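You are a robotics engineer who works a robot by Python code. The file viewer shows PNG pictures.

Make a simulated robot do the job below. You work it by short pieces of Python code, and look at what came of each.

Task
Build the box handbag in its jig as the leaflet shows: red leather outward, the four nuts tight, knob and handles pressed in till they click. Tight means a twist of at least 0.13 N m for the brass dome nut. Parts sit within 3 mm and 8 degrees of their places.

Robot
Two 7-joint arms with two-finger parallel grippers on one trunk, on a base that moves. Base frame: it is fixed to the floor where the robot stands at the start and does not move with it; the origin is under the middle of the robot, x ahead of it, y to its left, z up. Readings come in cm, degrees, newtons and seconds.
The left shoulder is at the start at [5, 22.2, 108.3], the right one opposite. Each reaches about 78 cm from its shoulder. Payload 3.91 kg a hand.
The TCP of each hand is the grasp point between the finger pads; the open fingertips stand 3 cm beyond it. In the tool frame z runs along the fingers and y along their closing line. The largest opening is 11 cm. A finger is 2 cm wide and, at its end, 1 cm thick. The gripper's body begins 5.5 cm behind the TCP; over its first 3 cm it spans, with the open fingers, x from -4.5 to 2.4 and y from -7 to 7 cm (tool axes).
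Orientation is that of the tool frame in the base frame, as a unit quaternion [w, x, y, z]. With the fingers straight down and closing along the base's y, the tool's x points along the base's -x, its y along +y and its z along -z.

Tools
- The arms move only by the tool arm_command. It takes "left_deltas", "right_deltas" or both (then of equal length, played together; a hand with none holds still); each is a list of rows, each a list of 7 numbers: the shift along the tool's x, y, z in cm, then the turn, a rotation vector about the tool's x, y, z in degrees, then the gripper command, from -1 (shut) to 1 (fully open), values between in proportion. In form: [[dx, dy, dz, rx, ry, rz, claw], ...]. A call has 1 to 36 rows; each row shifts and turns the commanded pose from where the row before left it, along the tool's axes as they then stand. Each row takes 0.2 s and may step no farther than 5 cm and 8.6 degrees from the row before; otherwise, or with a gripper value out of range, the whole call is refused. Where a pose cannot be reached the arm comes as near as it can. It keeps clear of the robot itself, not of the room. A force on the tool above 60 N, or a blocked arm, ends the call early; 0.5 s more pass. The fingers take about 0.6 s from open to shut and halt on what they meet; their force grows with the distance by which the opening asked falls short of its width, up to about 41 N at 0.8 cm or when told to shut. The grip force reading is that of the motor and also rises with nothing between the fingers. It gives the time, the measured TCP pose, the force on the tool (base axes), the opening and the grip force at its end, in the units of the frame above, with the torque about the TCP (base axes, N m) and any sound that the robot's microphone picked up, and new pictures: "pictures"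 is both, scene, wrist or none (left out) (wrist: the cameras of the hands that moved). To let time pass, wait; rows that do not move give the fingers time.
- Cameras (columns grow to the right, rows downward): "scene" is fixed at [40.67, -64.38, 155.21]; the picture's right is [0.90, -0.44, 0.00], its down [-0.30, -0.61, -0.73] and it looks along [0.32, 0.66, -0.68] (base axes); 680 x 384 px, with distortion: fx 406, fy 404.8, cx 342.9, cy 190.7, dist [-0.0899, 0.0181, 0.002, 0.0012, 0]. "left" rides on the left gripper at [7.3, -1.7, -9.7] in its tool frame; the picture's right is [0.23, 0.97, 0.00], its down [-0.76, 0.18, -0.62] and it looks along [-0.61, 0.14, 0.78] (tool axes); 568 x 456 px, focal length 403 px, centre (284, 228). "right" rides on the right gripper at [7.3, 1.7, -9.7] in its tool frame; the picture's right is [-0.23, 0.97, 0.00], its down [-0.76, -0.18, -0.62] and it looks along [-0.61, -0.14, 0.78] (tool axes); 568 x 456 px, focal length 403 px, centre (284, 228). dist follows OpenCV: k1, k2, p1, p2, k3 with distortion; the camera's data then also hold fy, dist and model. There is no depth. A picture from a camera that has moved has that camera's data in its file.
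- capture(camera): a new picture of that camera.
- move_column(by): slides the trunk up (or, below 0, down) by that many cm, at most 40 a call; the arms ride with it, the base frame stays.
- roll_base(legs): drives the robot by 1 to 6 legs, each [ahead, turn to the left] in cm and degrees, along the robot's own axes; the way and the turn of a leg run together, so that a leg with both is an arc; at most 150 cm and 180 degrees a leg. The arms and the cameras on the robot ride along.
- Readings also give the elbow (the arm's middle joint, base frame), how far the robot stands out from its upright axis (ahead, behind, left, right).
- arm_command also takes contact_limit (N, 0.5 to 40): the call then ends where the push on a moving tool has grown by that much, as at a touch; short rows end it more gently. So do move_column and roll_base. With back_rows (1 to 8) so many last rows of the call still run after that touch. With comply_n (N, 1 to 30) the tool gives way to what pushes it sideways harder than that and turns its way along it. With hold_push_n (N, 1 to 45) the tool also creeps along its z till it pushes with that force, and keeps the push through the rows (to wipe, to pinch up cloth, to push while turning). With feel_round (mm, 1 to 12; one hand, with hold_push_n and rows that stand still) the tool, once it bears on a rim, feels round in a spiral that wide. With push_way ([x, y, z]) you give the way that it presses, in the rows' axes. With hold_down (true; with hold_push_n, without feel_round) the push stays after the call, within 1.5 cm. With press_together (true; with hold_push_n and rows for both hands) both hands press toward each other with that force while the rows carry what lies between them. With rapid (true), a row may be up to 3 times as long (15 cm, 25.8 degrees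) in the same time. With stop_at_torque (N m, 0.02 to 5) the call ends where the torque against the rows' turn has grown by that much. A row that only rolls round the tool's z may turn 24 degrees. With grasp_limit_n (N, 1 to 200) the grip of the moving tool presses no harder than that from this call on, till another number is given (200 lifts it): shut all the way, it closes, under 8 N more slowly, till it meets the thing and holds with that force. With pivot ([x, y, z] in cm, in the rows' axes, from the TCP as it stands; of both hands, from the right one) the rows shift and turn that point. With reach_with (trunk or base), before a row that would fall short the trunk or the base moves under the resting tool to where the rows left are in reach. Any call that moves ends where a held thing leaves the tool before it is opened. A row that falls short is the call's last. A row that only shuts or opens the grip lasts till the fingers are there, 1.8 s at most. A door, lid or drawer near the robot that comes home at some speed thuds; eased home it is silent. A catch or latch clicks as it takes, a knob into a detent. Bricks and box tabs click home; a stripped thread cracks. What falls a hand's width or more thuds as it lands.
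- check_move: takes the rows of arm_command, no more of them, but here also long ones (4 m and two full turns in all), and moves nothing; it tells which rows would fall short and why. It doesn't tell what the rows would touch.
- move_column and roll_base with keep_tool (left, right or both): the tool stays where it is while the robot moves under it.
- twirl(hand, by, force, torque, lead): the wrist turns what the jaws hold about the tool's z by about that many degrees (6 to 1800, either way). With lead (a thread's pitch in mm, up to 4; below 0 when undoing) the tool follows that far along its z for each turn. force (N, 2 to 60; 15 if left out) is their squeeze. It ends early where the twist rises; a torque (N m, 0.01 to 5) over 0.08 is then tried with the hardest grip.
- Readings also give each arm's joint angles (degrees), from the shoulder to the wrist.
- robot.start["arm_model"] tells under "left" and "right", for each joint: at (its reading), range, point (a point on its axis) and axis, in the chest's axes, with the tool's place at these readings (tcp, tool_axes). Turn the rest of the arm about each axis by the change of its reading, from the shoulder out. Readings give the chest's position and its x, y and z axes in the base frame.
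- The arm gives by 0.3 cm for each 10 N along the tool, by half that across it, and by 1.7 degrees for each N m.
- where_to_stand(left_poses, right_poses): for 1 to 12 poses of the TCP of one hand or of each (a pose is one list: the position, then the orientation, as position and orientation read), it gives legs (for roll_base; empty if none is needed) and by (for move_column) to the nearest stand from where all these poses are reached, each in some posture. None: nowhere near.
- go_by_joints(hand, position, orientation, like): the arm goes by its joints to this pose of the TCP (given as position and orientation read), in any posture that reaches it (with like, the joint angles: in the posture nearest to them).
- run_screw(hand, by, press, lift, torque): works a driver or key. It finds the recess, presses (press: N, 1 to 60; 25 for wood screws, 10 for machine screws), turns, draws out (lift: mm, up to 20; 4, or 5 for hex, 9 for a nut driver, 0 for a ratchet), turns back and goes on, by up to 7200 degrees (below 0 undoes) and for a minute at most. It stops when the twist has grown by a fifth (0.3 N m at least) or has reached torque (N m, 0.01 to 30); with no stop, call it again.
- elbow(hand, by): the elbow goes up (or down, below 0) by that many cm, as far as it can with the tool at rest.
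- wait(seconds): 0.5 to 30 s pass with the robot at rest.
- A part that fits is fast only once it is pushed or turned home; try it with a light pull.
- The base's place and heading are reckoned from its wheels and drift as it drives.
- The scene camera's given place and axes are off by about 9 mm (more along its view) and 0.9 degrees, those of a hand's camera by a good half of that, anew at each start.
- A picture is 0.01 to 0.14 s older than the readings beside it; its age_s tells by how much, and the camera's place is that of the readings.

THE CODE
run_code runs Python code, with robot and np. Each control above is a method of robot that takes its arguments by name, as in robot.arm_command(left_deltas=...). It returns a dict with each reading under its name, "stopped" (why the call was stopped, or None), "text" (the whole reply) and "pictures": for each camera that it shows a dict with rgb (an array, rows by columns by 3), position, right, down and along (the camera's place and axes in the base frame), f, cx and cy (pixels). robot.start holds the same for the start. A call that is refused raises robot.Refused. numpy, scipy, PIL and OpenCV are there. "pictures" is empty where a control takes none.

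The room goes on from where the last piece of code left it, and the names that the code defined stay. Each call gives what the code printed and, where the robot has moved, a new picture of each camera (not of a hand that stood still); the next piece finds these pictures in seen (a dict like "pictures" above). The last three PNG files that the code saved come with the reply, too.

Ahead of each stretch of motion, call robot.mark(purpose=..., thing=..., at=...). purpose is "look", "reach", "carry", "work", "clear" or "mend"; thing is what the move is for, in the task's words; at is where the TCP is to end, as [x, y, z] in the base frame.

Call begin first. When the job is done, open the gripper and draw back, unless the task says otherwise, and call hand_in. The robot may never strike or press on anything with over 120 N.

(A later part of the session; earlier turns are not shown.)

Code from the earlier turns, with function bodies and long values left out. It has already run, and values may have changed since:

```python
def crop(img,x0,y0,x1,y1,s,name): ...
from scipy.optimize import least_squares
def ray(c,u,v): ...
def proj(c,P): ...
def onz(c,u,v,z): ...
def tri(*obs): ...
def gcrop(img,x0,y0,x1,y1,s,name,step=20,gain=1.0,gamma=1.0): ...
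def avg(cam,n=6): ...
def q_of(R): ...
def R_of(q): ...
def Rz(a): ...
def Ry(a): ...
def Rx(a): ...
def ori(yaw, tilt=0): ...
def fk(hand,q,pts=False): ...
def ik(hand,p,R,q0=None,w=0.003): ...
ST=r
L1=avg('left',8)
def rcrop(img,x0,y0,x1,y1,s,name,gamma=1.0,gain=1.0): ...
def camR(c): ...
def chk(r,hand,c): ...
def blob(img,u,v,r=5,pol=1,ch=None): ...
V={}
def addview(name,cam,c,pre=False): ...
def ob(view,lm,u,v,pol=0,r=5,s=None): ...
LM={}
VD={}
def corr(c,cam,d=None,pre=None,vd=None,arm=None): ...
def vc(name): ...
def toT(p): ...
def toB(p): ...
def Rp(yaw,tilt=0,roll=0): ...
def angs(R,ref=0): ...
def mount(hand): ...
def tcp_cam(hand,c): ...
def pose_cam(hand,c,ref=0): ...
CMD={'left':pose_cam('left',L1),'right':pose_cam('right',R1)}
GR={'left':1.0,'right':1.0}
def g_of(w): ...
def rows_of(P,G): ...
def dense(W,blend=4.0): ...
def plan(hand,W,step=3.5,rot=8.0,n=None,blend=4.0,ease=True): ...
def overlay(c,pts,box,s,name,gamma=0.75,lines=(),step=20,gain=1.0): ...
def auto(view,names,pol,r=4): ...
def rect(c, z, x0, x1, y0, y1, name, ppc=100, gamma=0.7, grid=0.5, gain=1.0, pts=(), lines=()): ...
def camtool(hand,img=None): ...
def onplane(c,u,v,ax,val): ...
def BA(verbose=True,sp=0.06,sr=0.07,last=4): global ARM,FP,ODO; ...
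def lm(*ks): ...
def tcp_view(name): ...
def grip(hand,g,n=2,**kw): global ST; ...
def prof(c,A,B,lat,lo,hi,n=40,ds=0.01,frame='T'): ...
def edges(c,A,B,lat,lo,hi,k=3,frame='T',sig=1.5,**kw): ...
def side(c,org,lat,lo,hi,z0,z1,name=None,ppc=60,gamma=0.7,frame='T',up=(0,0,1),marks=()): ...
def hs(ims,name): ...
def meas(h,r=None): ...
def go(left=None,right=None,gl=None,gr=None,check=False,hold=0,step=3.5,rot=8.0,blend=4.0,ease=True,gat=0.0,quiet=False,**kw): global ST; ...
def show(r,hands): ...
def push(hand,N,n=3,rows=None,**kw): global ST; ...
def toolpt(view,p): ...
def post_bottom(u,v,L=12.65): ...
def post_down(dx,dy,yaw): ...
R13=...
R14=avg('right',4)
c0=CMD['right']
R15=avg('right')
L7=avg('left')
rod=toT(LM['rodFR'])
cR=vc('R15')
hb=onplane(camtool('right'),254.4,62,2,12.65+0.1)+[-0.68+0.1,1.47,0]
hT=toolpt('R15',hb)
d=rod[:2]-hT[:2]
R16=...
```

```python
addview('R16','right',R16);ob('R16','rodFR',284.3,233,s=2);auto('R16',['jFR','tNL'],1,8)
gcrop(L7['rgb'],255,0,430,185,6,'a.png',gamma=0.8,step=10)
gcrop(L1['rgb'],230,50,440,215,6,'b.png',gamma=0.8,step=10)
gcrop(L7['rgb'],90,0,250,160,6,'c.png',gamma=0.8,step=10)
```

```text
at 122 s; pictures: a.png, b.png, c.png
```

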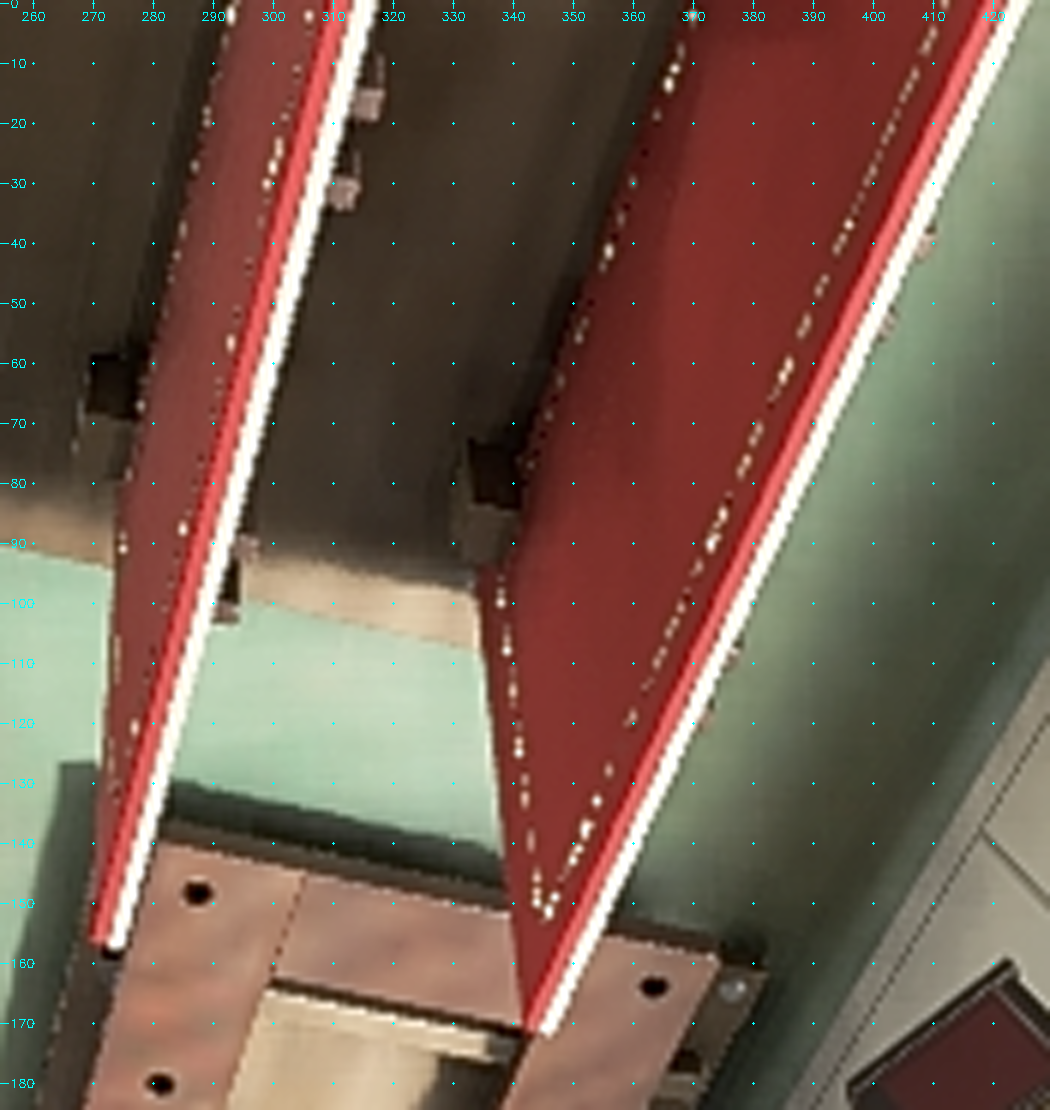

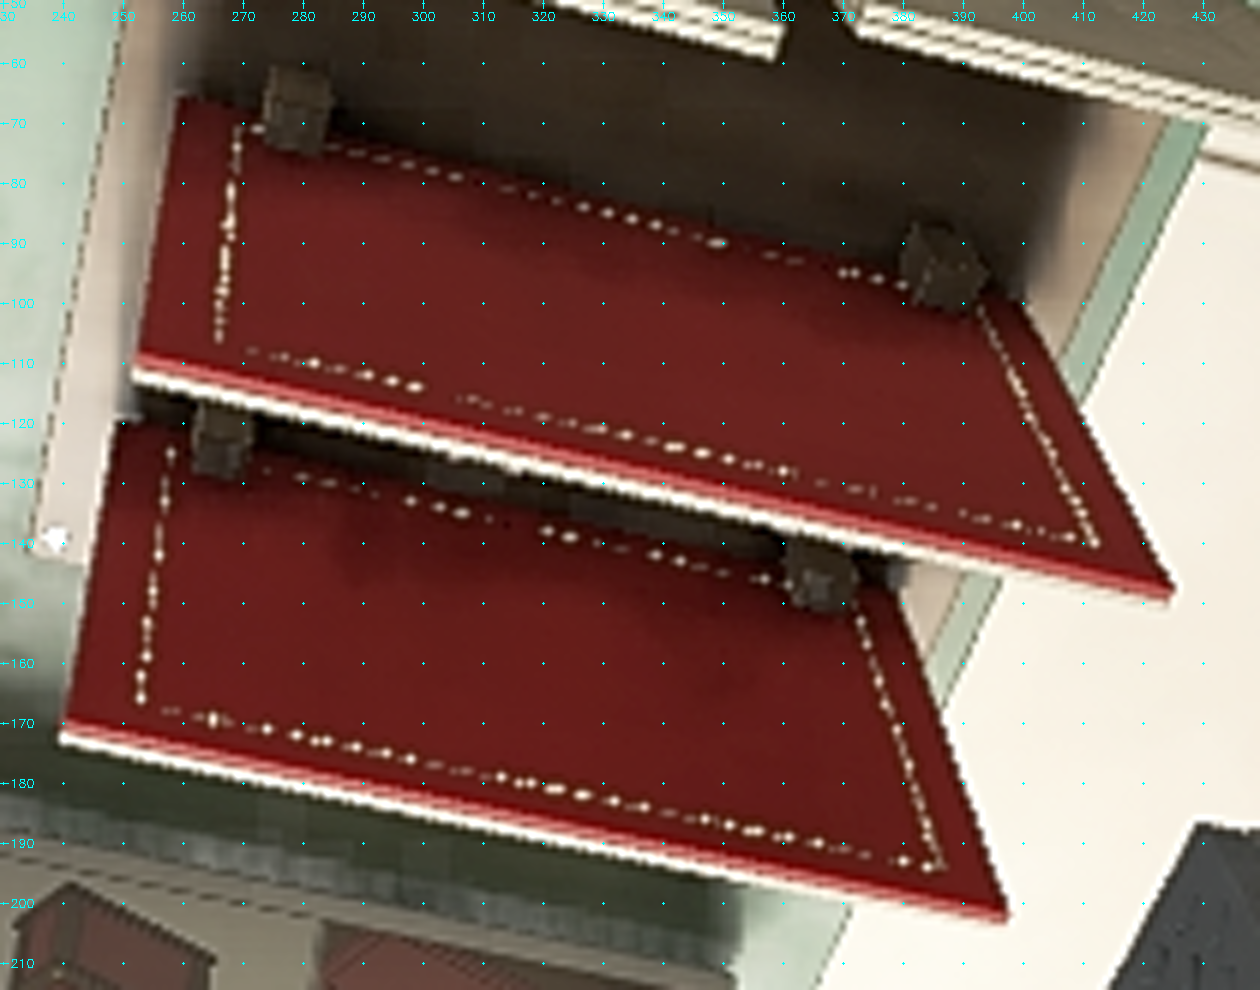

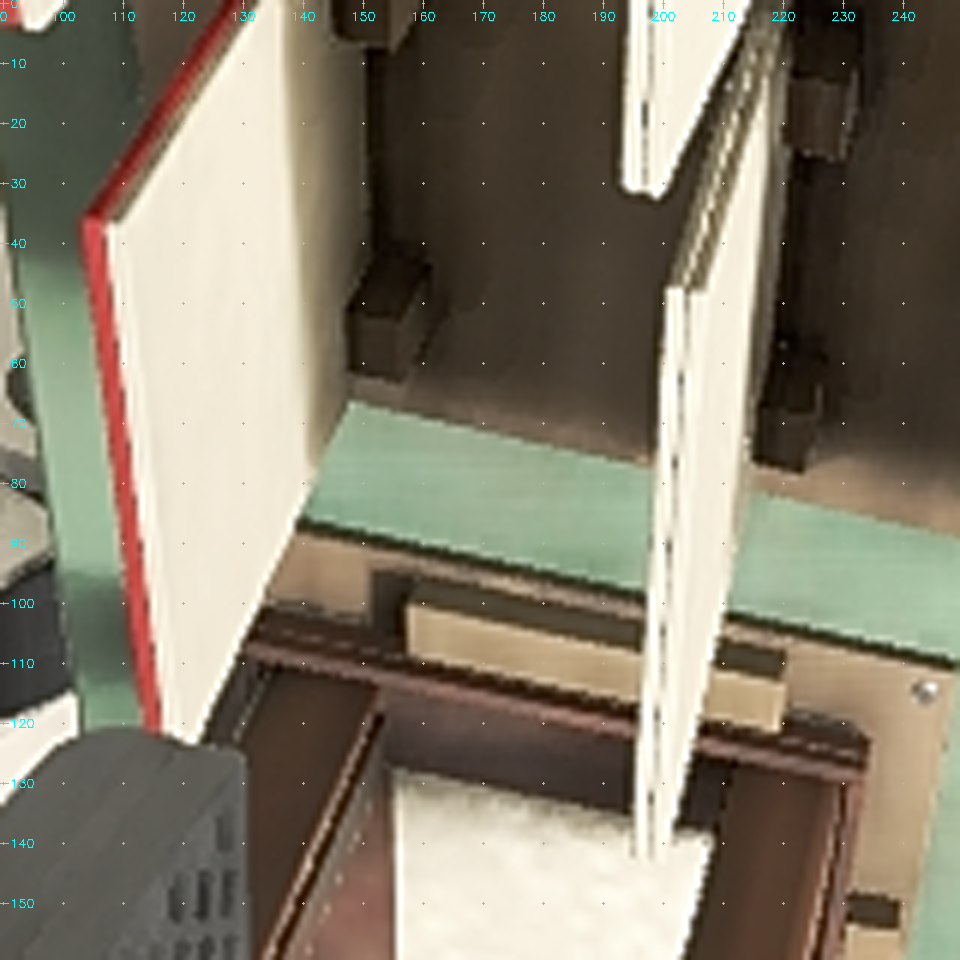

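```python
addview('L7','left',L7)
auto('L7',['fNL','fhNL','fhNR','fNR','fFL','fhFL','fhFR','fFR','lid'],-1)
sd=BA(last=2)
c1=vc('L1');c7=vc('L7');c0_=vc('L0')
def triT(*o):
    P,e=tri(*o);return toT(P).round(2),e
A1=triT((c1,251.8,110.5),(c7,272.4,157.2));A2=triT((c1,239.7,171.3),(c7,344.3,171.3));print(A1,A2)
z=(A1[0][2]+A2[0][2])/2
print('ends',toT(onz(c1,425,148.7,z)),toT(onz(c1,397.3,203,z)))
print('along top',toT(onz(c7,312.5,0,z)),toT(onz(c7,421.3,0,z)))
print('bottoms',[toT(onz(c1,u,v,78.25)).round(2) for u,v in ((259,65.5),(399.5,98),(248.7,119.5),(378,146))])
for x in (10.2,17.3): print(edges(c7,[x,19,z],[x,27,z],[1,0,0],-.8,.8,k=4))
print('ribs',[toT(onz(c7,u,v,z-0.3)).round(2) for u,v in ((316,16.5),(312,31.5),(295.5,90.7),(292,101.3))])
print('div1',triT((c1,259.3,31),(c7,198,142)),triT((c1,359.3,56),(c7,203.7,48)),'div2',triT((c1,372.5,53),(c7,196.5,31)),toT(onz(c1,466.5,76,91)))
print('short1',triT((c0_,302,262.5),(c7,106.5,36)),toT(onz(c0_,224.3,257.3,91.2)),'short2',toT(onz(c0_,324,258.5,91.2)),toT(onz(c0_,401,262.5,91.2)))
```

```text
scene [-0.261 -0.681  0.957 -0.273  0.54   0.841] +- [0.249 0.276 0.154 0.152 0.139 0.103]
left [ 0.108 -0.171 -0.444  0.215 -0.135  0.235] +- [0.028 0.045 0.058 0.078 0.075 0.075]
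right [ 0.364  0.074  0.547  0.    -0.229 -0.034] +- [0.022 0.041 0.056 0.062 0.063 0.057]
arm [-0.025 -0.055  0.003] fp [0.938 2.975] cost 85.25009922734841
R16 rms 1.26 [-0.031 -0.025 -0.176  0.011  0.002  0.001] [('rodFR', [0.8, -2.9])]
L7 rms 0.07 [ 0.031 -0.037  0.048 -0.075 -0.053  0.003] []
Fright rms 0.74 None [(6, [-1.7, 0.5])]
Fleft rms 0.30 None []
(array([10.36, 17.31, 91.11]), [0.0, 0.0]) (array([17.38, 17.29, 91.02]), [0.0, 0.0])
ends [10.266 35.509 91.065] [17.299 35.458 91.065]
along top [10.323 31.241 91.065] [17.312 32.918 91.065]
bottoms [array([ 9.9 , 17.31, 78.25]), array([ 9.7 , 35.53, 78.25]), array([16.98, 17.32, 78.25]), array([16.65, 35.36, 78.25])]
[(-0.06, 13.5), (0.07, -6.5), (0.18, 26.1), (0.42, -29.2)]
[(-0.63, 10.7), (-0.17, 15.8), (0.07, 26.8), (0.31, -29.1)]
ribs [array([10.88, 30.16, 90.76]), array([10.88, 29.11, 90.76]), array([10.86, 24.27, 90.76]), array([10.81, 23.26, 90.76])]
div1 (array([ 3.39, 16.65, 90.3 ]), [0.02, 0.02]) (array([ 3.32, 25.88, 90.49]), [0.0, 0.0]) div2 (array([ 2.76, 26.99, 90.45]), [0.05, 0.05]) [ 2.579 35.992 91.   ]
short1 (array([-3.61, 25.31, 91.06]), [0.06, 0.06]) [-3.803 17.193 91.2  ] short2 [-4.444 27.437 91.2  ] [-4.515 35.5   91.2  ]
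at 122 s; pictures: none, as the robot has not moved
```

```python
robot.mark(purpose="clear",thing="fourth corner post",at=toB([0,-22,110]).round(1).tolist())
r=grip('right',g_of(4.4),1)
c0=CMD['right'].copy()
WR=[[c0[0],c0[1],102,-180],[0,-22,110,-257,15]];WL=[[10.3,26.41,99,270.25,0],[10.3,26.41,90.9,270.25,0]]
PP=go(left=WL,right=WR,check=True)
robot.mark(purpose="reach",thing="long red panel",at=toB([10.3,26.4,90.9]).round(1).tolist())
def go2(left=None,right=None,gl=None,gr=None,gatl=0,gatr=0,step=3.5,rot=8.0,blend=4.0,hold=0,**kw):
    global ST
    Ws={h:w for h,w in (('left',left),('right',right)) if w is not None};gs={'left':gl,'right':gr};ga={'left':gatl,'right':gatr}
    n=max(len(plan(h,w,step,rot,None,blend))-1 for h,w in Ws.items());args={};PP={}
    for h,w in Ws.items():
        P=plan(h,w,step,rot,n,blend);P=np.vstack([P]+[P[-1:]]*hold);PP[h]=P
        args[h+'_deltas']=rows_of(P,[GR[h] if (gs[h] is None or i<ga[h]*n) else gs[h] for i in range(len(P)-1)])
    r=robot.arm_command(**args,pictures='wrist',**kw);ST=r
    for h in Ws:
        CMD[h]=PP[h][-1].copy()
        if gs[h] is not None: GR[h]=gs[h]
        if r['stopped']:
            m=meas(h,r);P=PP[h];D=np.vstack([a+(b-a)*np.linspace(0,1,50)[:,None] for a,b in zip(P[:-1],P[1:])])
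            CMD[h]=D[np.argmin(np.linalg.norm((D-m)*[1,1,1,.3,.3,.3],axis=1))].copy()
    show(r,Ws);return r
r=go2(left=WL,right=WR,gl=g_of(4.0),gr=1.0,gatr=0.35)
L8=avg('left');R17=avg('right');addview('R17','right',R17);addview('L8','left',L8)
overlay(vc('R17'),LM,(100,0,480,300),3.3,'a.png')
gcrop(L8['rgb'],190,0,400,320,3.5,'b.png',gamma=0.8,step=10)
```

```text
right cmd [   4.43   -9.17   92.42 -179.98   -0.16    0.17] read [   4.6    -9.25   92.4  -179.84   -0.46    0.03] F [ 0.5 -0.3  0. ] M [ 0.01 -0.02  0.  ] w 4.42 gf 0.0 q [108, 32, -118, 114, -84, 67, 78]
     cam [   4.35   -9.2    92.4  -179.82   -0.46   -0.  ]
  t 122.8 []
rows 14 every row is in reach
left cmd [ 10.3   26.41  90.9  270.25   0.     0.  ] read [ 10.54  26.52  90.74 270.09  -0.15   0.17] F [-0.1 -0.6 -0.5] M [-0.03 -0.01 -0.02] w 4.01 gf 0.1 q [108, 48, -125, 102, -82, 67, 138]
     cam [ 10.38  26.57  90.8  270.18  -0.06   0.26]
right cmd [   0.  -22.  110. -257.   15.    0.] read [  -0.11  -22.03  110.04 -257.45   14.93   -0.16] F [ 0.5  0.3 -0.2] M [0.01 0.01 0.  ] w 10.99 gf 0.1 q [134, 68, -114, 120, -56, 88, 128]
     cam [  -0.18  -22.07  109.95 -257.45   15.04   -0.24]
  t 126.0 []
at 126 s; pictures: scene, right, left, a.png, b.png
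```

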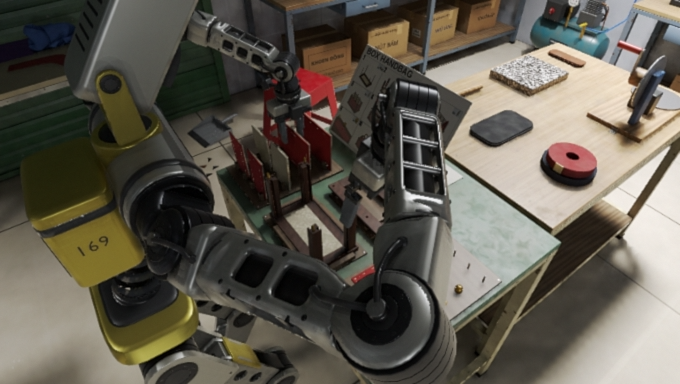

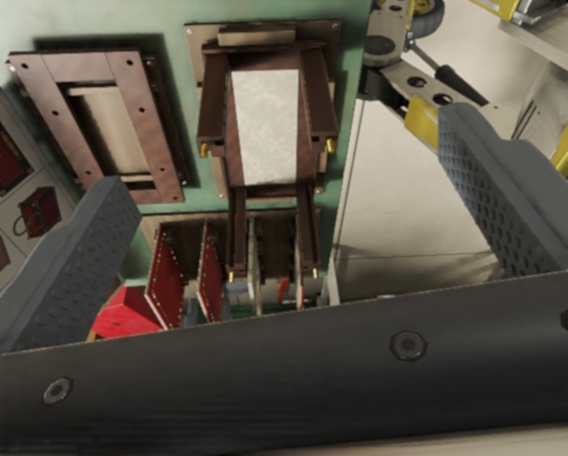

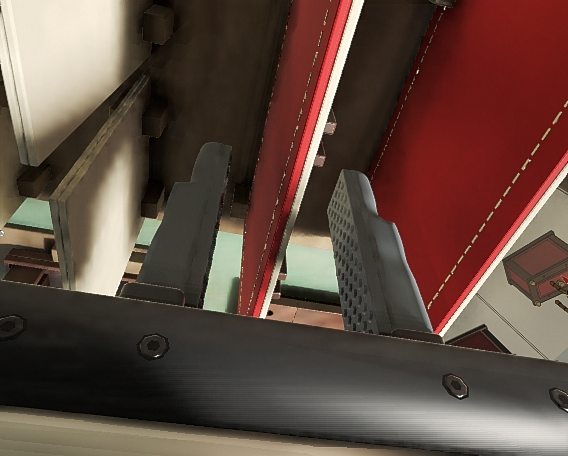

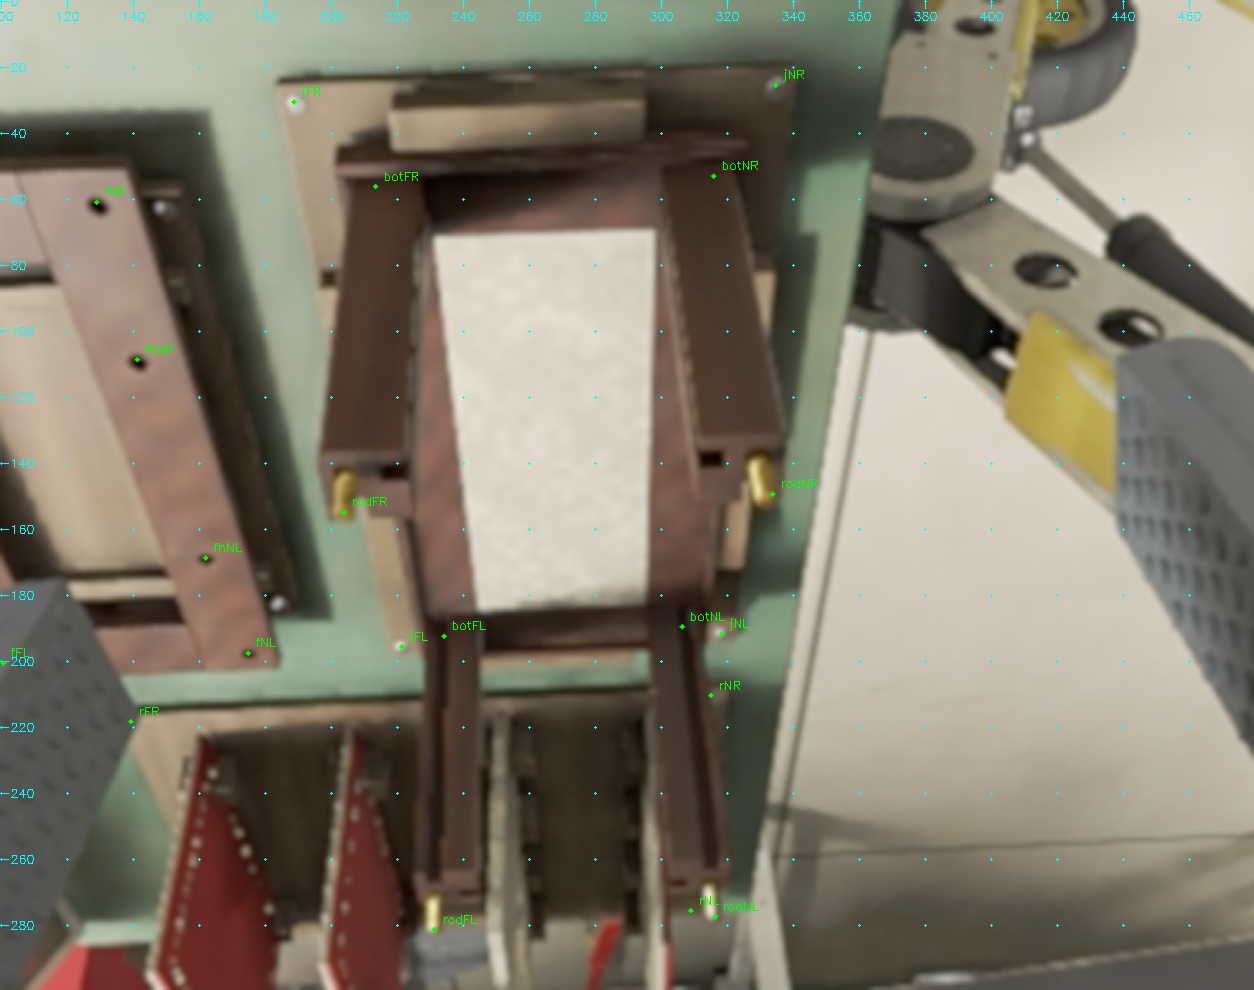

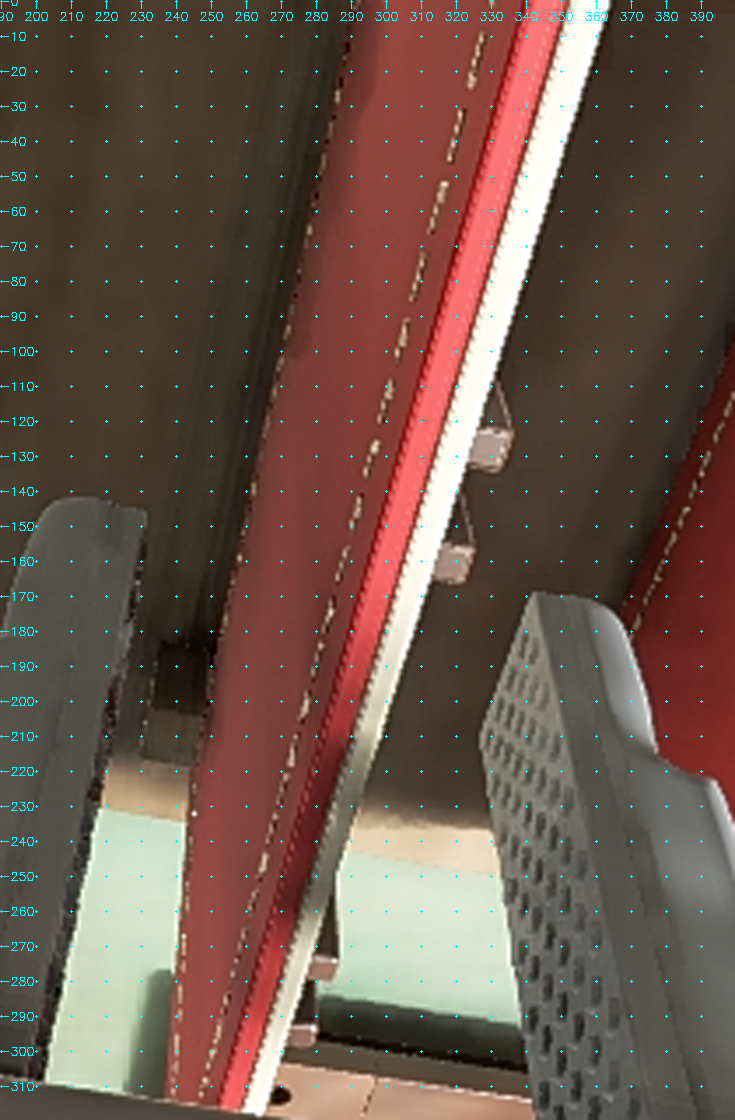

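```python
auto('R17',['fNR','fhNR','fhNL','fNL'],-1,5);auto('R17',['jFR','jFL'],1,5)
for k,(u,v) in dict(jNR=(334.3,25.8),jNL=(317.6,191),rodFR=(203.5,154.8),rodNR=(331.7,150.8),rodFL=(231,280),rodNL=(315.5,276.3)).items(): ob('R17',k,u,v,s=0.7)
sd=BA(last=2);lm('rodNL','rodNR','rodFL','rodFR')
ctl=camtool('left')
for z in (0.2,0.6,1.0): print(z,[onplane(ctl,u,v,2,z)[:2].round(2) for u,v in ((329.5,128),(319,161),(281.5,276),(276,295.5))])
print('top edge',[onplane(ctl,u,v,2,-0.25)[:2].round(2) for u,v in ((339,0),(364,0),(251,315),(264.5,317))])
print('corner',onplane(ctl,244,218,2,12.55))
r=grip('left',-1,3)
L9=avg('left',4)
robot.mark(purpose="carry",thing="long red panel to the far side",at=toB([5,0.25,91.9]).round(1).tolist())
c0=CMD['left'].copy()
W=[[c0[0],c0[1],108.5,270.25],[5.0,0.25,109,90],[5.0,0.25,107.3,90]]
PP=go(left=W,check=True,blend=[3,1])
```

```text
scene [-0.27  -0.651  0.982 -0.235  0.54   0.825] +- [0.247 0.269 0.152 0.148 0.137 0.102]
left [ 0.106 -0.17  -0.451  0.187 -0.134  0.248] +- [0.028 0.045 0.058 0.078 0.074 0.074]
right [ 0.368  0.078  0.516 -0.024 -0.23  -0.03 ] +- [0.022 0.041 0.055 0.057 0.059 0.054]
arm [-0.029 -0.065  0.002] fp [0.939 2.962] cost 94.97418695631794
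L7 rms 0.08 [ 0.027 -0.042  0.049 -0.073 -0.051  0.002] []
R17 rms 0.39 [-0.012 -0.084  0.043  0.022  0.015 -0.   ] []
Fright rms 0.84 None [(6, [-1.9, 0.5])]
Fleft rms 0.30 None []
rodNL [-4.97 10.24 93.66] [0.05 0.05 0.08]
rodNR [-5.12 -9.69 93.66] [0.05 0.05 0.08]
rodFL [ 5.02 10.24 93.64] [0.04 0.04 0.07]
rodFR [ 4.95 -9.71 93.66] [0.04 0.04 0.08]
0.2 [array([3.51, 0.53]), array([2.49, 0.53]), array([-2.23,  0.49]), array([-3.27,  0.52])]
0.6 [array([3.35, 0.62]), array([2.28, 0.62]), array([-2.63,  0.58]), array([-3.71,  0.6 ])]
1.0 [array([3.18, 0.71]), array([2.07, 0.71]), array([-3.02,  0.67]), array([-4.14,  0.69])]
top edge [array([ 6.52, -0.2 ]), array([6.64, 0.31]), array([-4.03, -0.26]), array([-4.03,  0.25])]
corner [-9.375 -0.651 12.55 ]
left cmd [ 10.3   26.41  90.9  270.25   0.     0.  ] read [ 10.34  26.41  90.76 270.09  -0.02  -0.32] F [-2.6 -0.7 -0.2] M [ 0.    0.22 -0.01] w 0.36 gf 41.0 q [108, 48, -125, 102, -82, 67, 138]
     cam [ 10.21  26.47  90.77 270.11  -0.09  -0.32]
  t 127.2 []
rows 30 every row is in reach
at 127 s; pictures: scene, left
```

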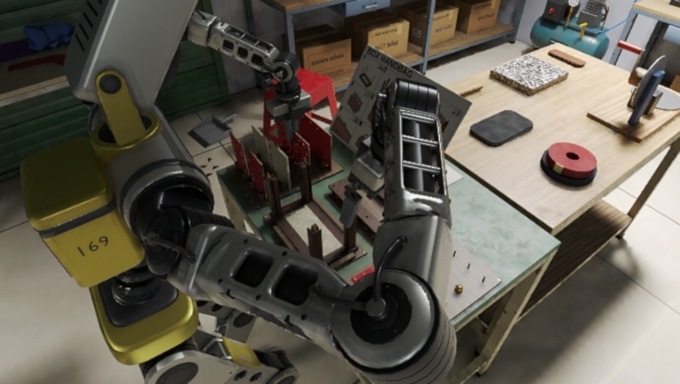

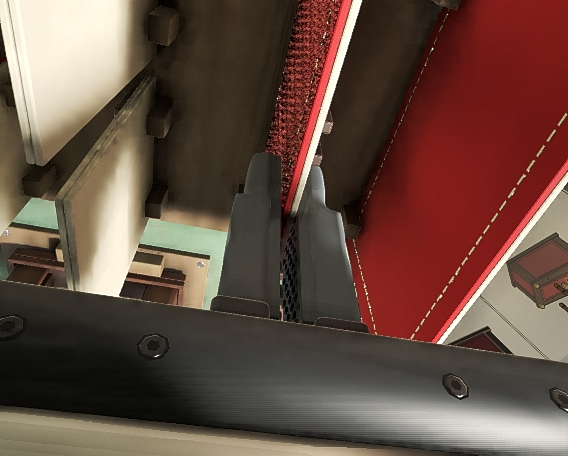

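```python
c0=CMD['left'].copy()
W=[[c0[0]-0.1,c0[1],108.5,270.25],[5.0,0.07,109,89.8],[5.0,0.07,107.3,89.8]]
r=go(left=W,blend=[3,1])
L10=avg('left');R18=avg('right');addview('R18','right',R18)
overlay(vc('R18'),LM,(130,100,360,320),5,'a.png',step=10)
overlay(corr(L10,'left'),LM,(150,0,450,320),3.5,'b.png',step=10)
```

```text
left cmd [  5.     0.07 107.3   89.8    0.     0.  ] read [  5.16   0.15 107.23  89.93  -0.14   0.33] F [ 0.2 -0.1 -0.2] M [-0.01  0.    0.  ] w 0.36 gf 41.3 q [109, 13, -92, 94, -71, 91, -9]
     cam [  4.92   0.22 107.24  89.92  -0.16   0.31]
  t 133.7 []
at 134 s; pictures: scene, left, a.png, b.png
```

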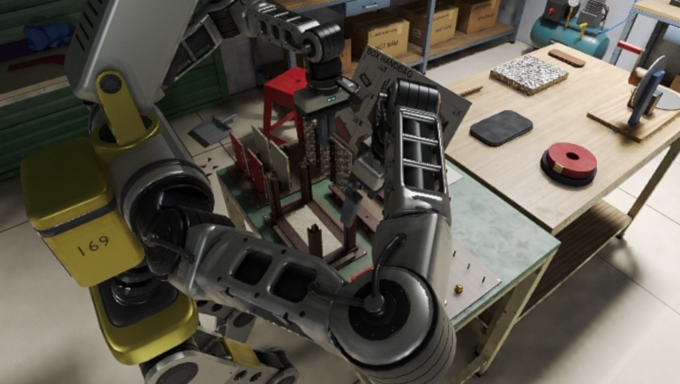

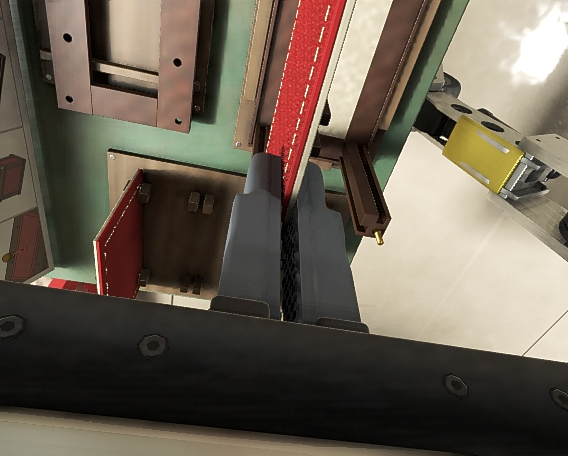

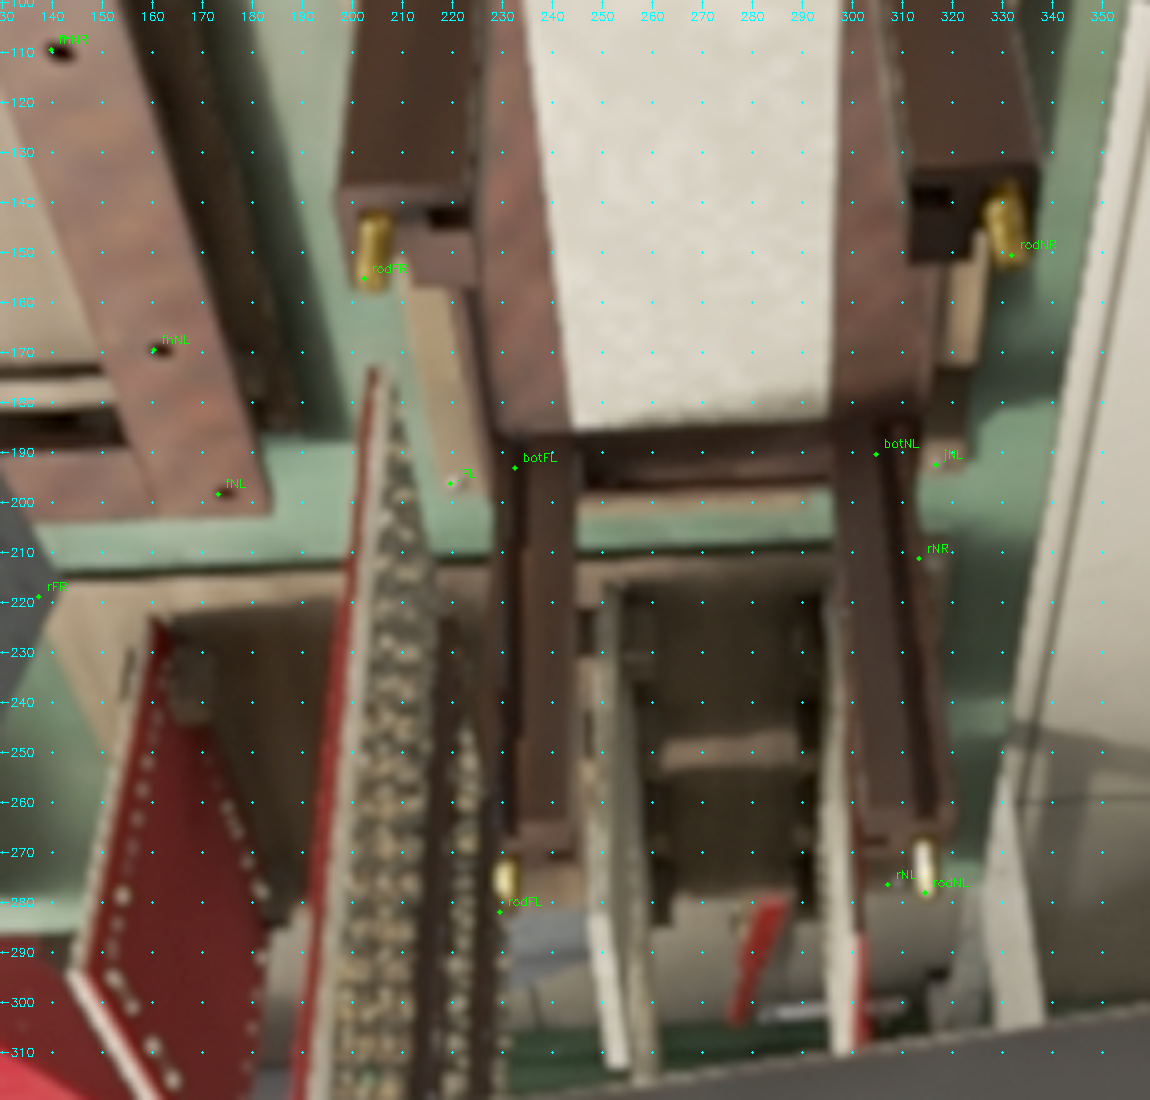

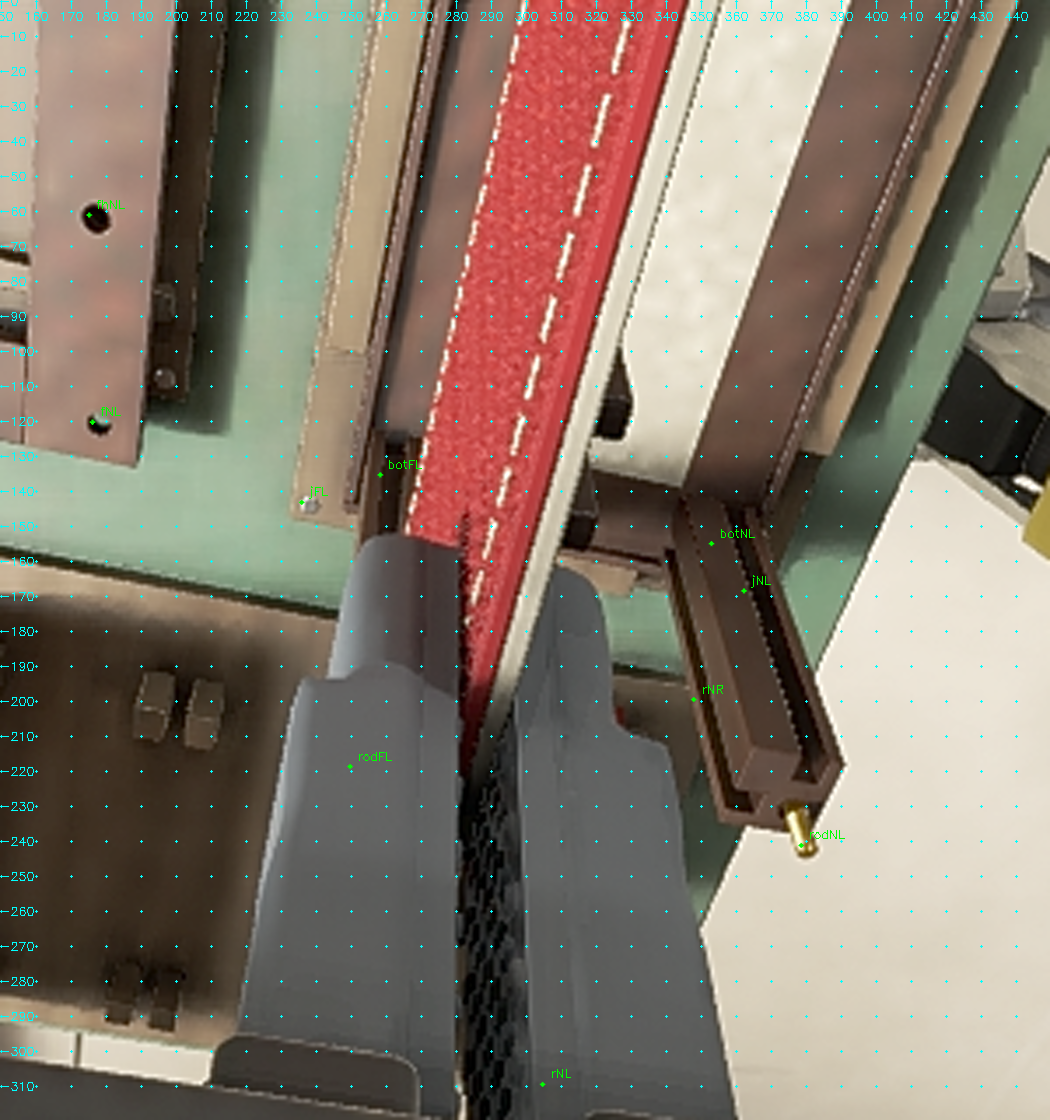

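```python
def fitview(name,sp=0.08,sr=0.08):
    v=V[name];ls=list(v['obs']);Ob=np.array([v['obs'][l] for l in ls]);P=np.array([LM[l] for l in ls])
    def f(x): return np.r_[((proj(corr(v['c'],v['cam'],vd=x),P)-Ob[:,:2])/Ob[:,2:]).ravel(),x/([sp]*3+[sr]*3)]
    s=least_squares(f,np.zeros(6),loss='soft_l1',f_scale=2.0);VD[name]=s.x
    e=proj(vc(name),P)-Ob[:,:2];print(name,'vd',s.x,'rms %.2f'%np.sqrt((e**2).mean()),[(l,ee.round(1).tolist()) for l,ee in zip(ls,e) if np.hypot(*ee)>1.2])
auto('R18',['fNR','fhNR','fhNL','fNL'],-1,6);auto('R18',['jFR'],1,6)
for k,(u,v) in dict(rodFR=(204,155.3),rodNR=(332,150.8),rodNL=(315,276.8)).items(): ob('R18',k,u,v,s=0.7)
fitview('R18')
addview('L10','left',L10);auto('L10',['fhNL','fhFL','fFL'],-1,7);auto('L10',['rFR'],1,6);ob('L10','fNL',177.8,120.5,s=0.5);ob('L10','jFL',238.2,143.7,s=0.6);ob('L10','rodNL',380,242.5,s=0.8)
fitview('L10');print('tcp left',tcp_view('L10'))
gcrop(R18['rgb'],185,130,245,200,10,'a.png',gamma=0.7,step=10)
gcrop(R18['rgb'],200,240,260,310,10,'b.png',gamma=0.6,step=10)
ctl=camtool('left',L10['rgb'])
for x in (6,3): print('top',x,edges(ctl,[x,0,-0.25],[x-1,0,-0.25],[0,1,0],-.6,.6,k=4,frame='tool'))
for x in (3.5,0,-2.5): print('bot',x,edges(ctl,[x,0,12.55],[x-2,0,12.55],[0,1,0],-.9,.3,k=3,frame='tool'))
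rect(vc('R18'),92.15,-7,7,-12,-7,'c.png',ppc=70)
```

```text
R18 vd [ 0.059 -0.101  0.094  0.013 -0.058 -0.091] rms 0.38 []
L10 vd [ 0.124 -0.043  0.02   0.007 -0.076 -0.019] rms 0.36 []
tcp left [  5.011   0.104 107.259  89.898  -0.16    0.233]
top 6 [(-0.41, 42.2), (-0.37, -44.0), (-0.05, 74.6), (0.15, 48.1)]
top 3 [(-0.42, 37.1), (-0.38, -34.4), (-0.06, 60.2), (0.12, -45.1)]
bot 3.5 [(-0.88, 4.8), (-0.18, 29.3), (-0.11, -27.3)]
bot 0 [(-0.88, 4.5), (-0.2, 29.4), (-0.12, -26.6)]
bot -2.5 [(-0.39, 3.7), (-0.21, 27.0), (-0.12, -19.8)]
at 134 s; pictures: a.png, b.png, c.png
```

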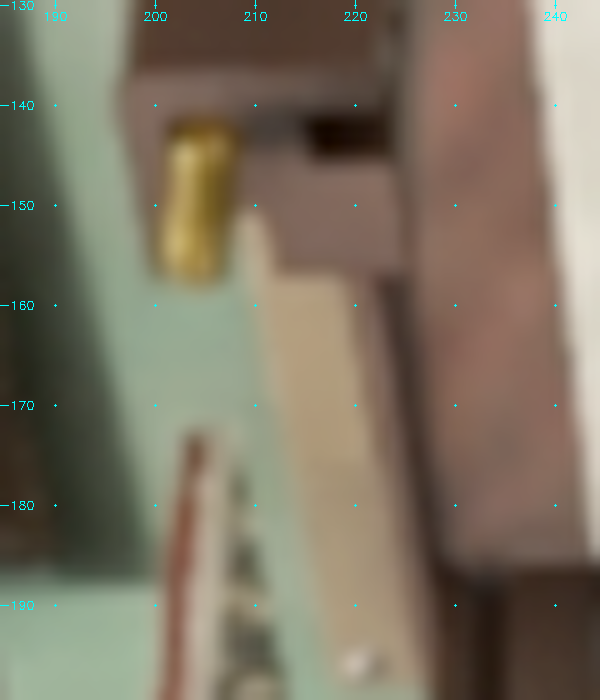

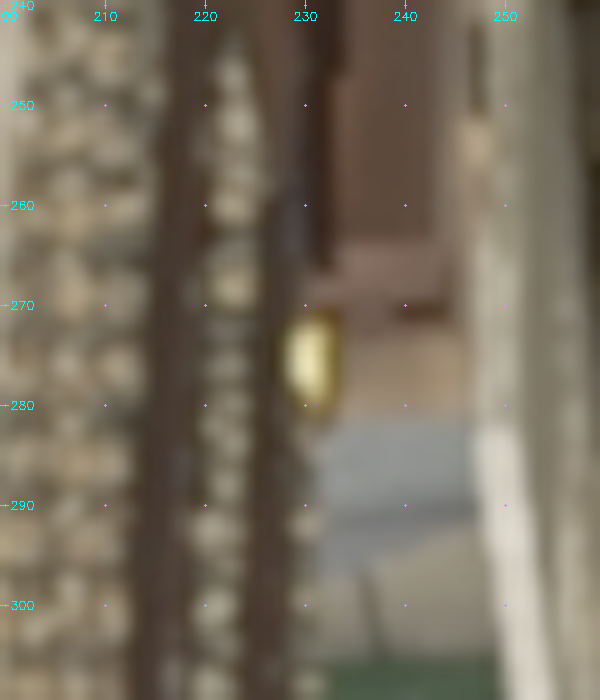

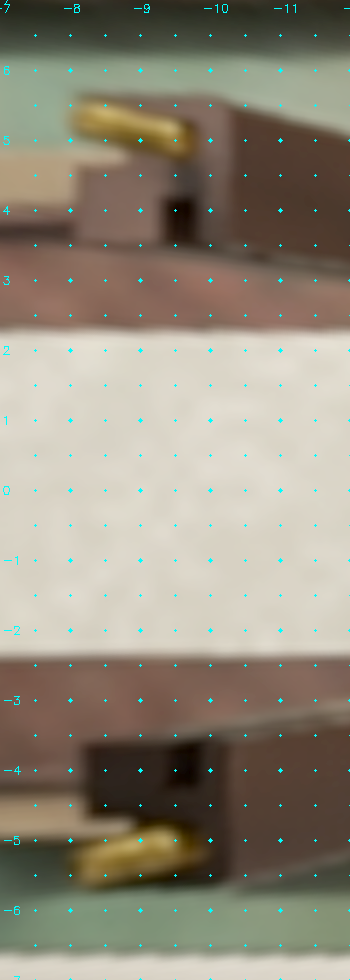

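```python
print('finger',onplane(ctl,281.5,156,2,2.97))
for x in (9.1-0.2,-9.1-0.2): print('bottom',toolpt('L10',[x,0.09+0.003*x*0,12.55]),'top',toolpt('L10',[x,-0.13,-0.25]))
cR=vc('R18')
for z in (94.6,94.7,94.8): print(z,toT(onz(cR,203,172.8,z)),toT(onz(cR,208.3,172.5,z)))
print('end edge',[edges(cR,[5,-8.8,z],[5,-8.8,z+1.5],[1,0,0],-.6,.6,k=3) for z in (95,98,101,104)])
print('FR post',edges(cR,[5,-8.3,92.25],[5,-8.7,92.25],[1,0,0],-1.8,1,k=4),edges(cR,[5,-9.8,92.25],[5,-10.2,92.25],[1,0,0],-1.8,1,k=4))
print('FL groove',edges(cR,[5,8.77,84],[5,8.77,90],[1,0,0],-1.8,1,k=5))
print('NL groove',edges(cR,[-5,8.77,84],[-5,8.77,90],[1,0,0],-1,1.8,k=5))
```

```text
finger [ 0.954 -0.227  2.97 ]
bottom [ 4.854 -8.831 94.734] top [  5.126  -8.796 107.533]
bottom [ 4.886  9.369 94.684] top [  5.158   9.404 107.483]
94.6 [ 5.125 -8.754 94.6  ] [ 4.711 -8.764 94.6  ]
94.7 [ 5.102 -8.854 94.7  ] [ 4.689 -8.864 94.7  ]
94.8 [ 5.079 -8.954 94.8  ] [ 4.668 -8.964 94.8  ]
end edge [[(-0.27, 5.7), (-0.03, -8.6), (0.13, 5.9)], [(-0.26, 5.5), (-0.03, -8.5), (0.13, 5.4)], [(-0.26, 6.1), (-0.01, -9.5), (0.23, -4.5)], [(-0.24, 4.7), (0.0, -9.6), (0.14, 6.8)]]
FR post [(-0.36, 6.2), (-0.06, -6.2), (0.48, -7.0), (0.66, 5.4)] [(-1.74, -3.3), (-1.63, -4.0), (0.24, 1.6), (0.63, 4.9)]
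FL groove [(-1.76, -1.2), (-0.37, -1.8), (0.08, 1.1), (0.74, 0.4), (0.97, -0.3)]
NL groove [(-0.69, -0.5), (-0.24, -1.5), (0.32, 1.3), (1.45, 1.0), (1.74, 1.3)]
at 134 s; pictures: none, as the robot has not moved
```

```python
robot.mark(purpose="work",thing="long red panel into the far grooves",at=toB([5,0.2,92]).round(1).tolist())
c0=CMD['left'].copy()
r=go(left=[[c0[0],c0[1]+0.05,105.5,89.8],[c0[0],c0[1]+0.05,91.7,89.8]],step=1.0,blend=0.5,contact_limit=5)
R19=avg('right',4);addview('R19','right',R19);VD['R19']=VD['R18']
gcrop(R19['rgb'],170,20,350,320,4,'a.png',gamma=0.7,step=10)
```

```text
left cmd [ 5.    0.12 92.27 89.8   0.    0.  ] read [ 5.06  0.28 92.31 89.6  -0.06  0.25] F [0.2 0.3 0.4] M [-0.04 -0.01 -0.02] w 0.36 gf 41.0 q [95, 12, -104, 98, -86, 77, -6]
     cam [ 4.89  0.22 92.25 89.65 -0.01  0.18]
  t 140.5 ["stopped in row 18 (left hand): the force on the tool changed by as much as was asked; the commanded pose now lies on the row's line, as far along as the tool got"]
at 140 s; pictures: scene, left, a.png
```

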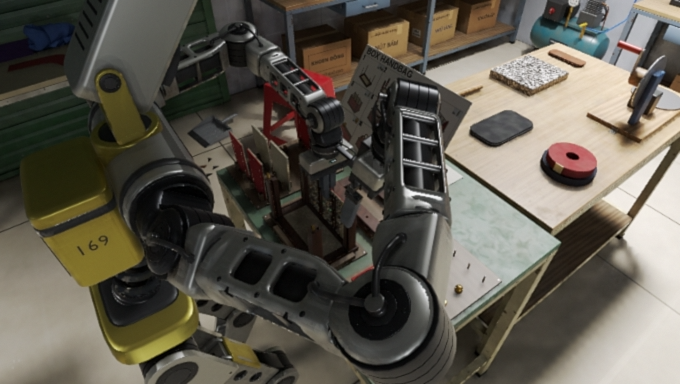

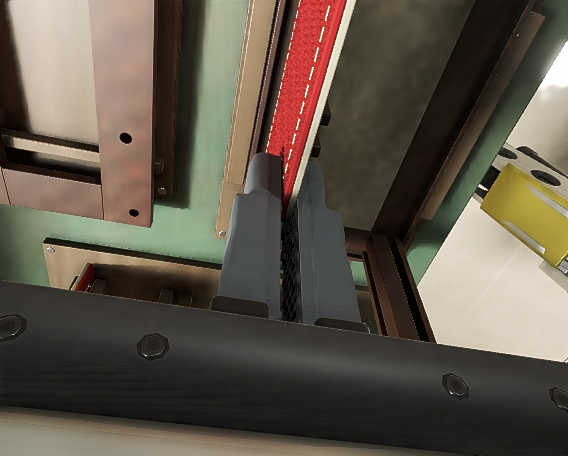

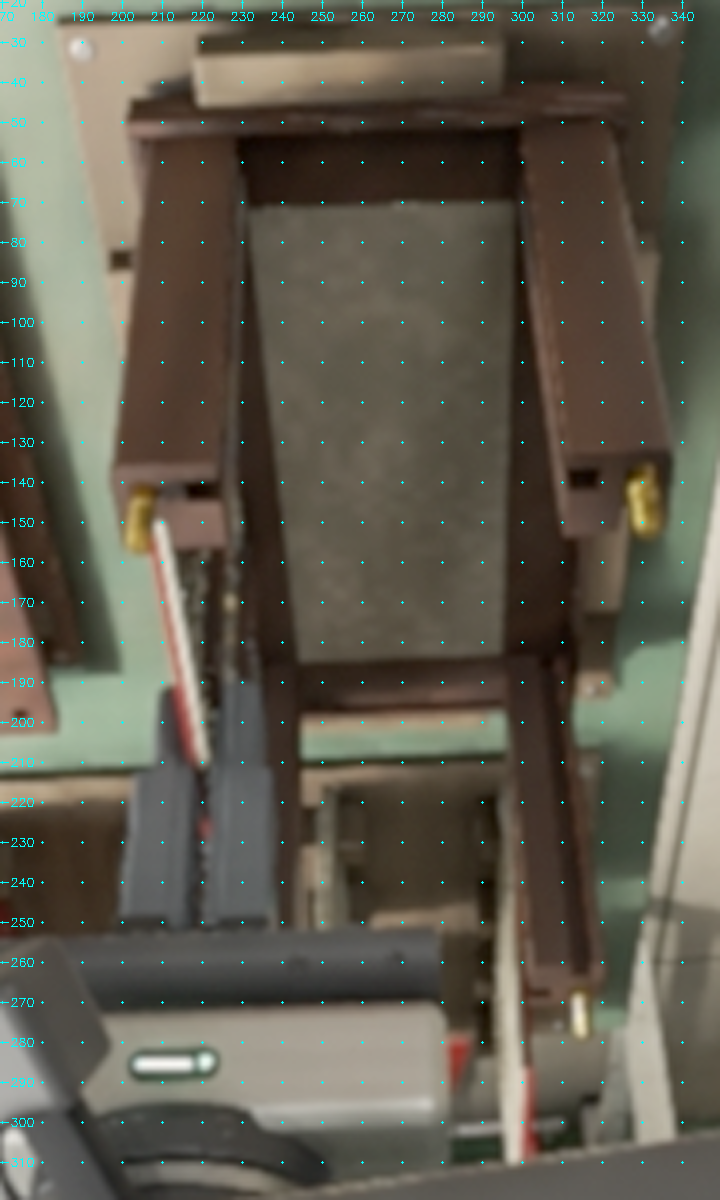

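```python
r=push('left',10,n=5)
R19=avg('right',4);V['R19']['c']=R19
auto('R19',['fNR','fhNR','fhNL','fNL'],-1,6);auto('R19',['jFR'],1,6);fitview('R19')
rect(vc('R19'),92.2,2,7,-12,-4,'a.png',ppc=120)
```

```text
left cmd [ 4.97  0.24 92.27 89.64 -0.02  0.2 ] read [ 5.08  0.28 92.31 89.6  -0.06  0.25] F [-1.4  1.8  9.5] M [ 0.01  0.09 -0.02] w 0.36 gf 41.1 q [95, 12, -104, 97, -86, 77, -6]
     cam [ 4.9   0.22 92.26 89.66 -0.    0.18]
  t 141.8 []
  moved [ 0.02 -0.    0.    0.    0.    0.  ]
R19 vd [ 0.083 -0.044  0.018  0.01  -0.039 -0.091] rms 0.18 []
at 142 s; pictures: scene, a.png
```

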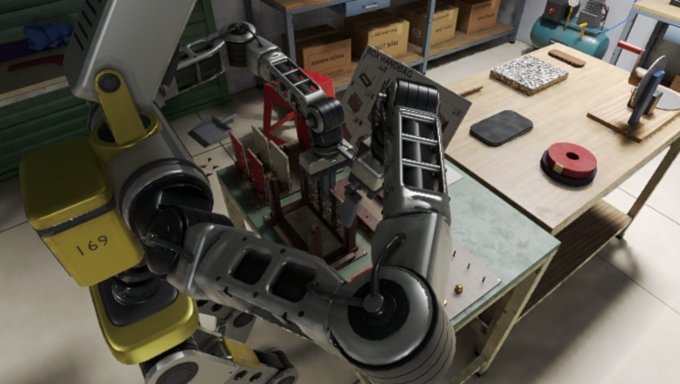

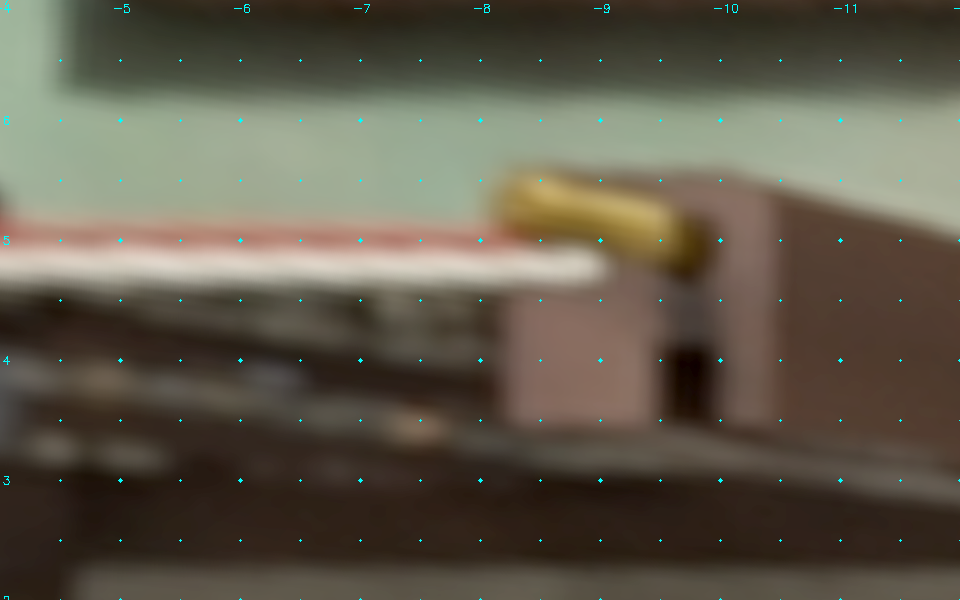

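```python
robot.mark(purpose="clear",thing="long red panel",at=toB([5,0.2,100]).round(1).tolist())
r=grip('left',g_of(3.5),1)
L11=avg('left',4)
robot.mark(purpose="reach",thing="second long red panel",at=toB([17.2,26.3,90.9]).round(1).tolist())
c0=CMD['left'].copy()
r=go(left=[[c0[0],c0[1],101,90],[17.17,26.3,100,90.25],[17.17,26.3,90.9,90.25]],blend=3.5)
L12=avg('left',4);R20=avg('right',4);addview('R20','right',R20)
gcrop(L12['rgb'],190,0,400,320,3.5,'b.png',gamma=0.8,step=10)
gcrop(R20['rgb'],170,20,350,320,4,'a.png',gamma=0.7,step=10)
gcrop(L11['rgb'],190,0,400,320,3.5,'c.png',gamma=0.8,step=10)
```

```text
left cmd [ 4.97  0.24 92.27 89.64 -0.02  0.2 ] read [ 5.07  0.28 92.31 89.6  -0.06  0.25] F [-0.6  0.4  0.2] M [ 0.01  0.02 -0.01] w 3.46 gf 0.1 q [95, 12, -104, 98, -86, 77, -6]
     cam [ 4.91  0.23 92.25 89.63 -0.01  0.2 ]
  t 142.7 []
left cmd [17.17 26.3  90.9  90.25  0.    0.  ] read [17.33 26.25 90.56 90.01  0.15 -0.17] F [-0.8  0.3  0. ] M [ 0.03  0.01 -0.03] w 3.46 gf 0.0 q [90, 42, -103, 82, -88, 78, -51]
     cam [17.16 26.28 90.54 90.1   0.2  -0.22]
  t 146.2 []
at 146 s; pictures: scene, left, b.png, a.png, c.png
```

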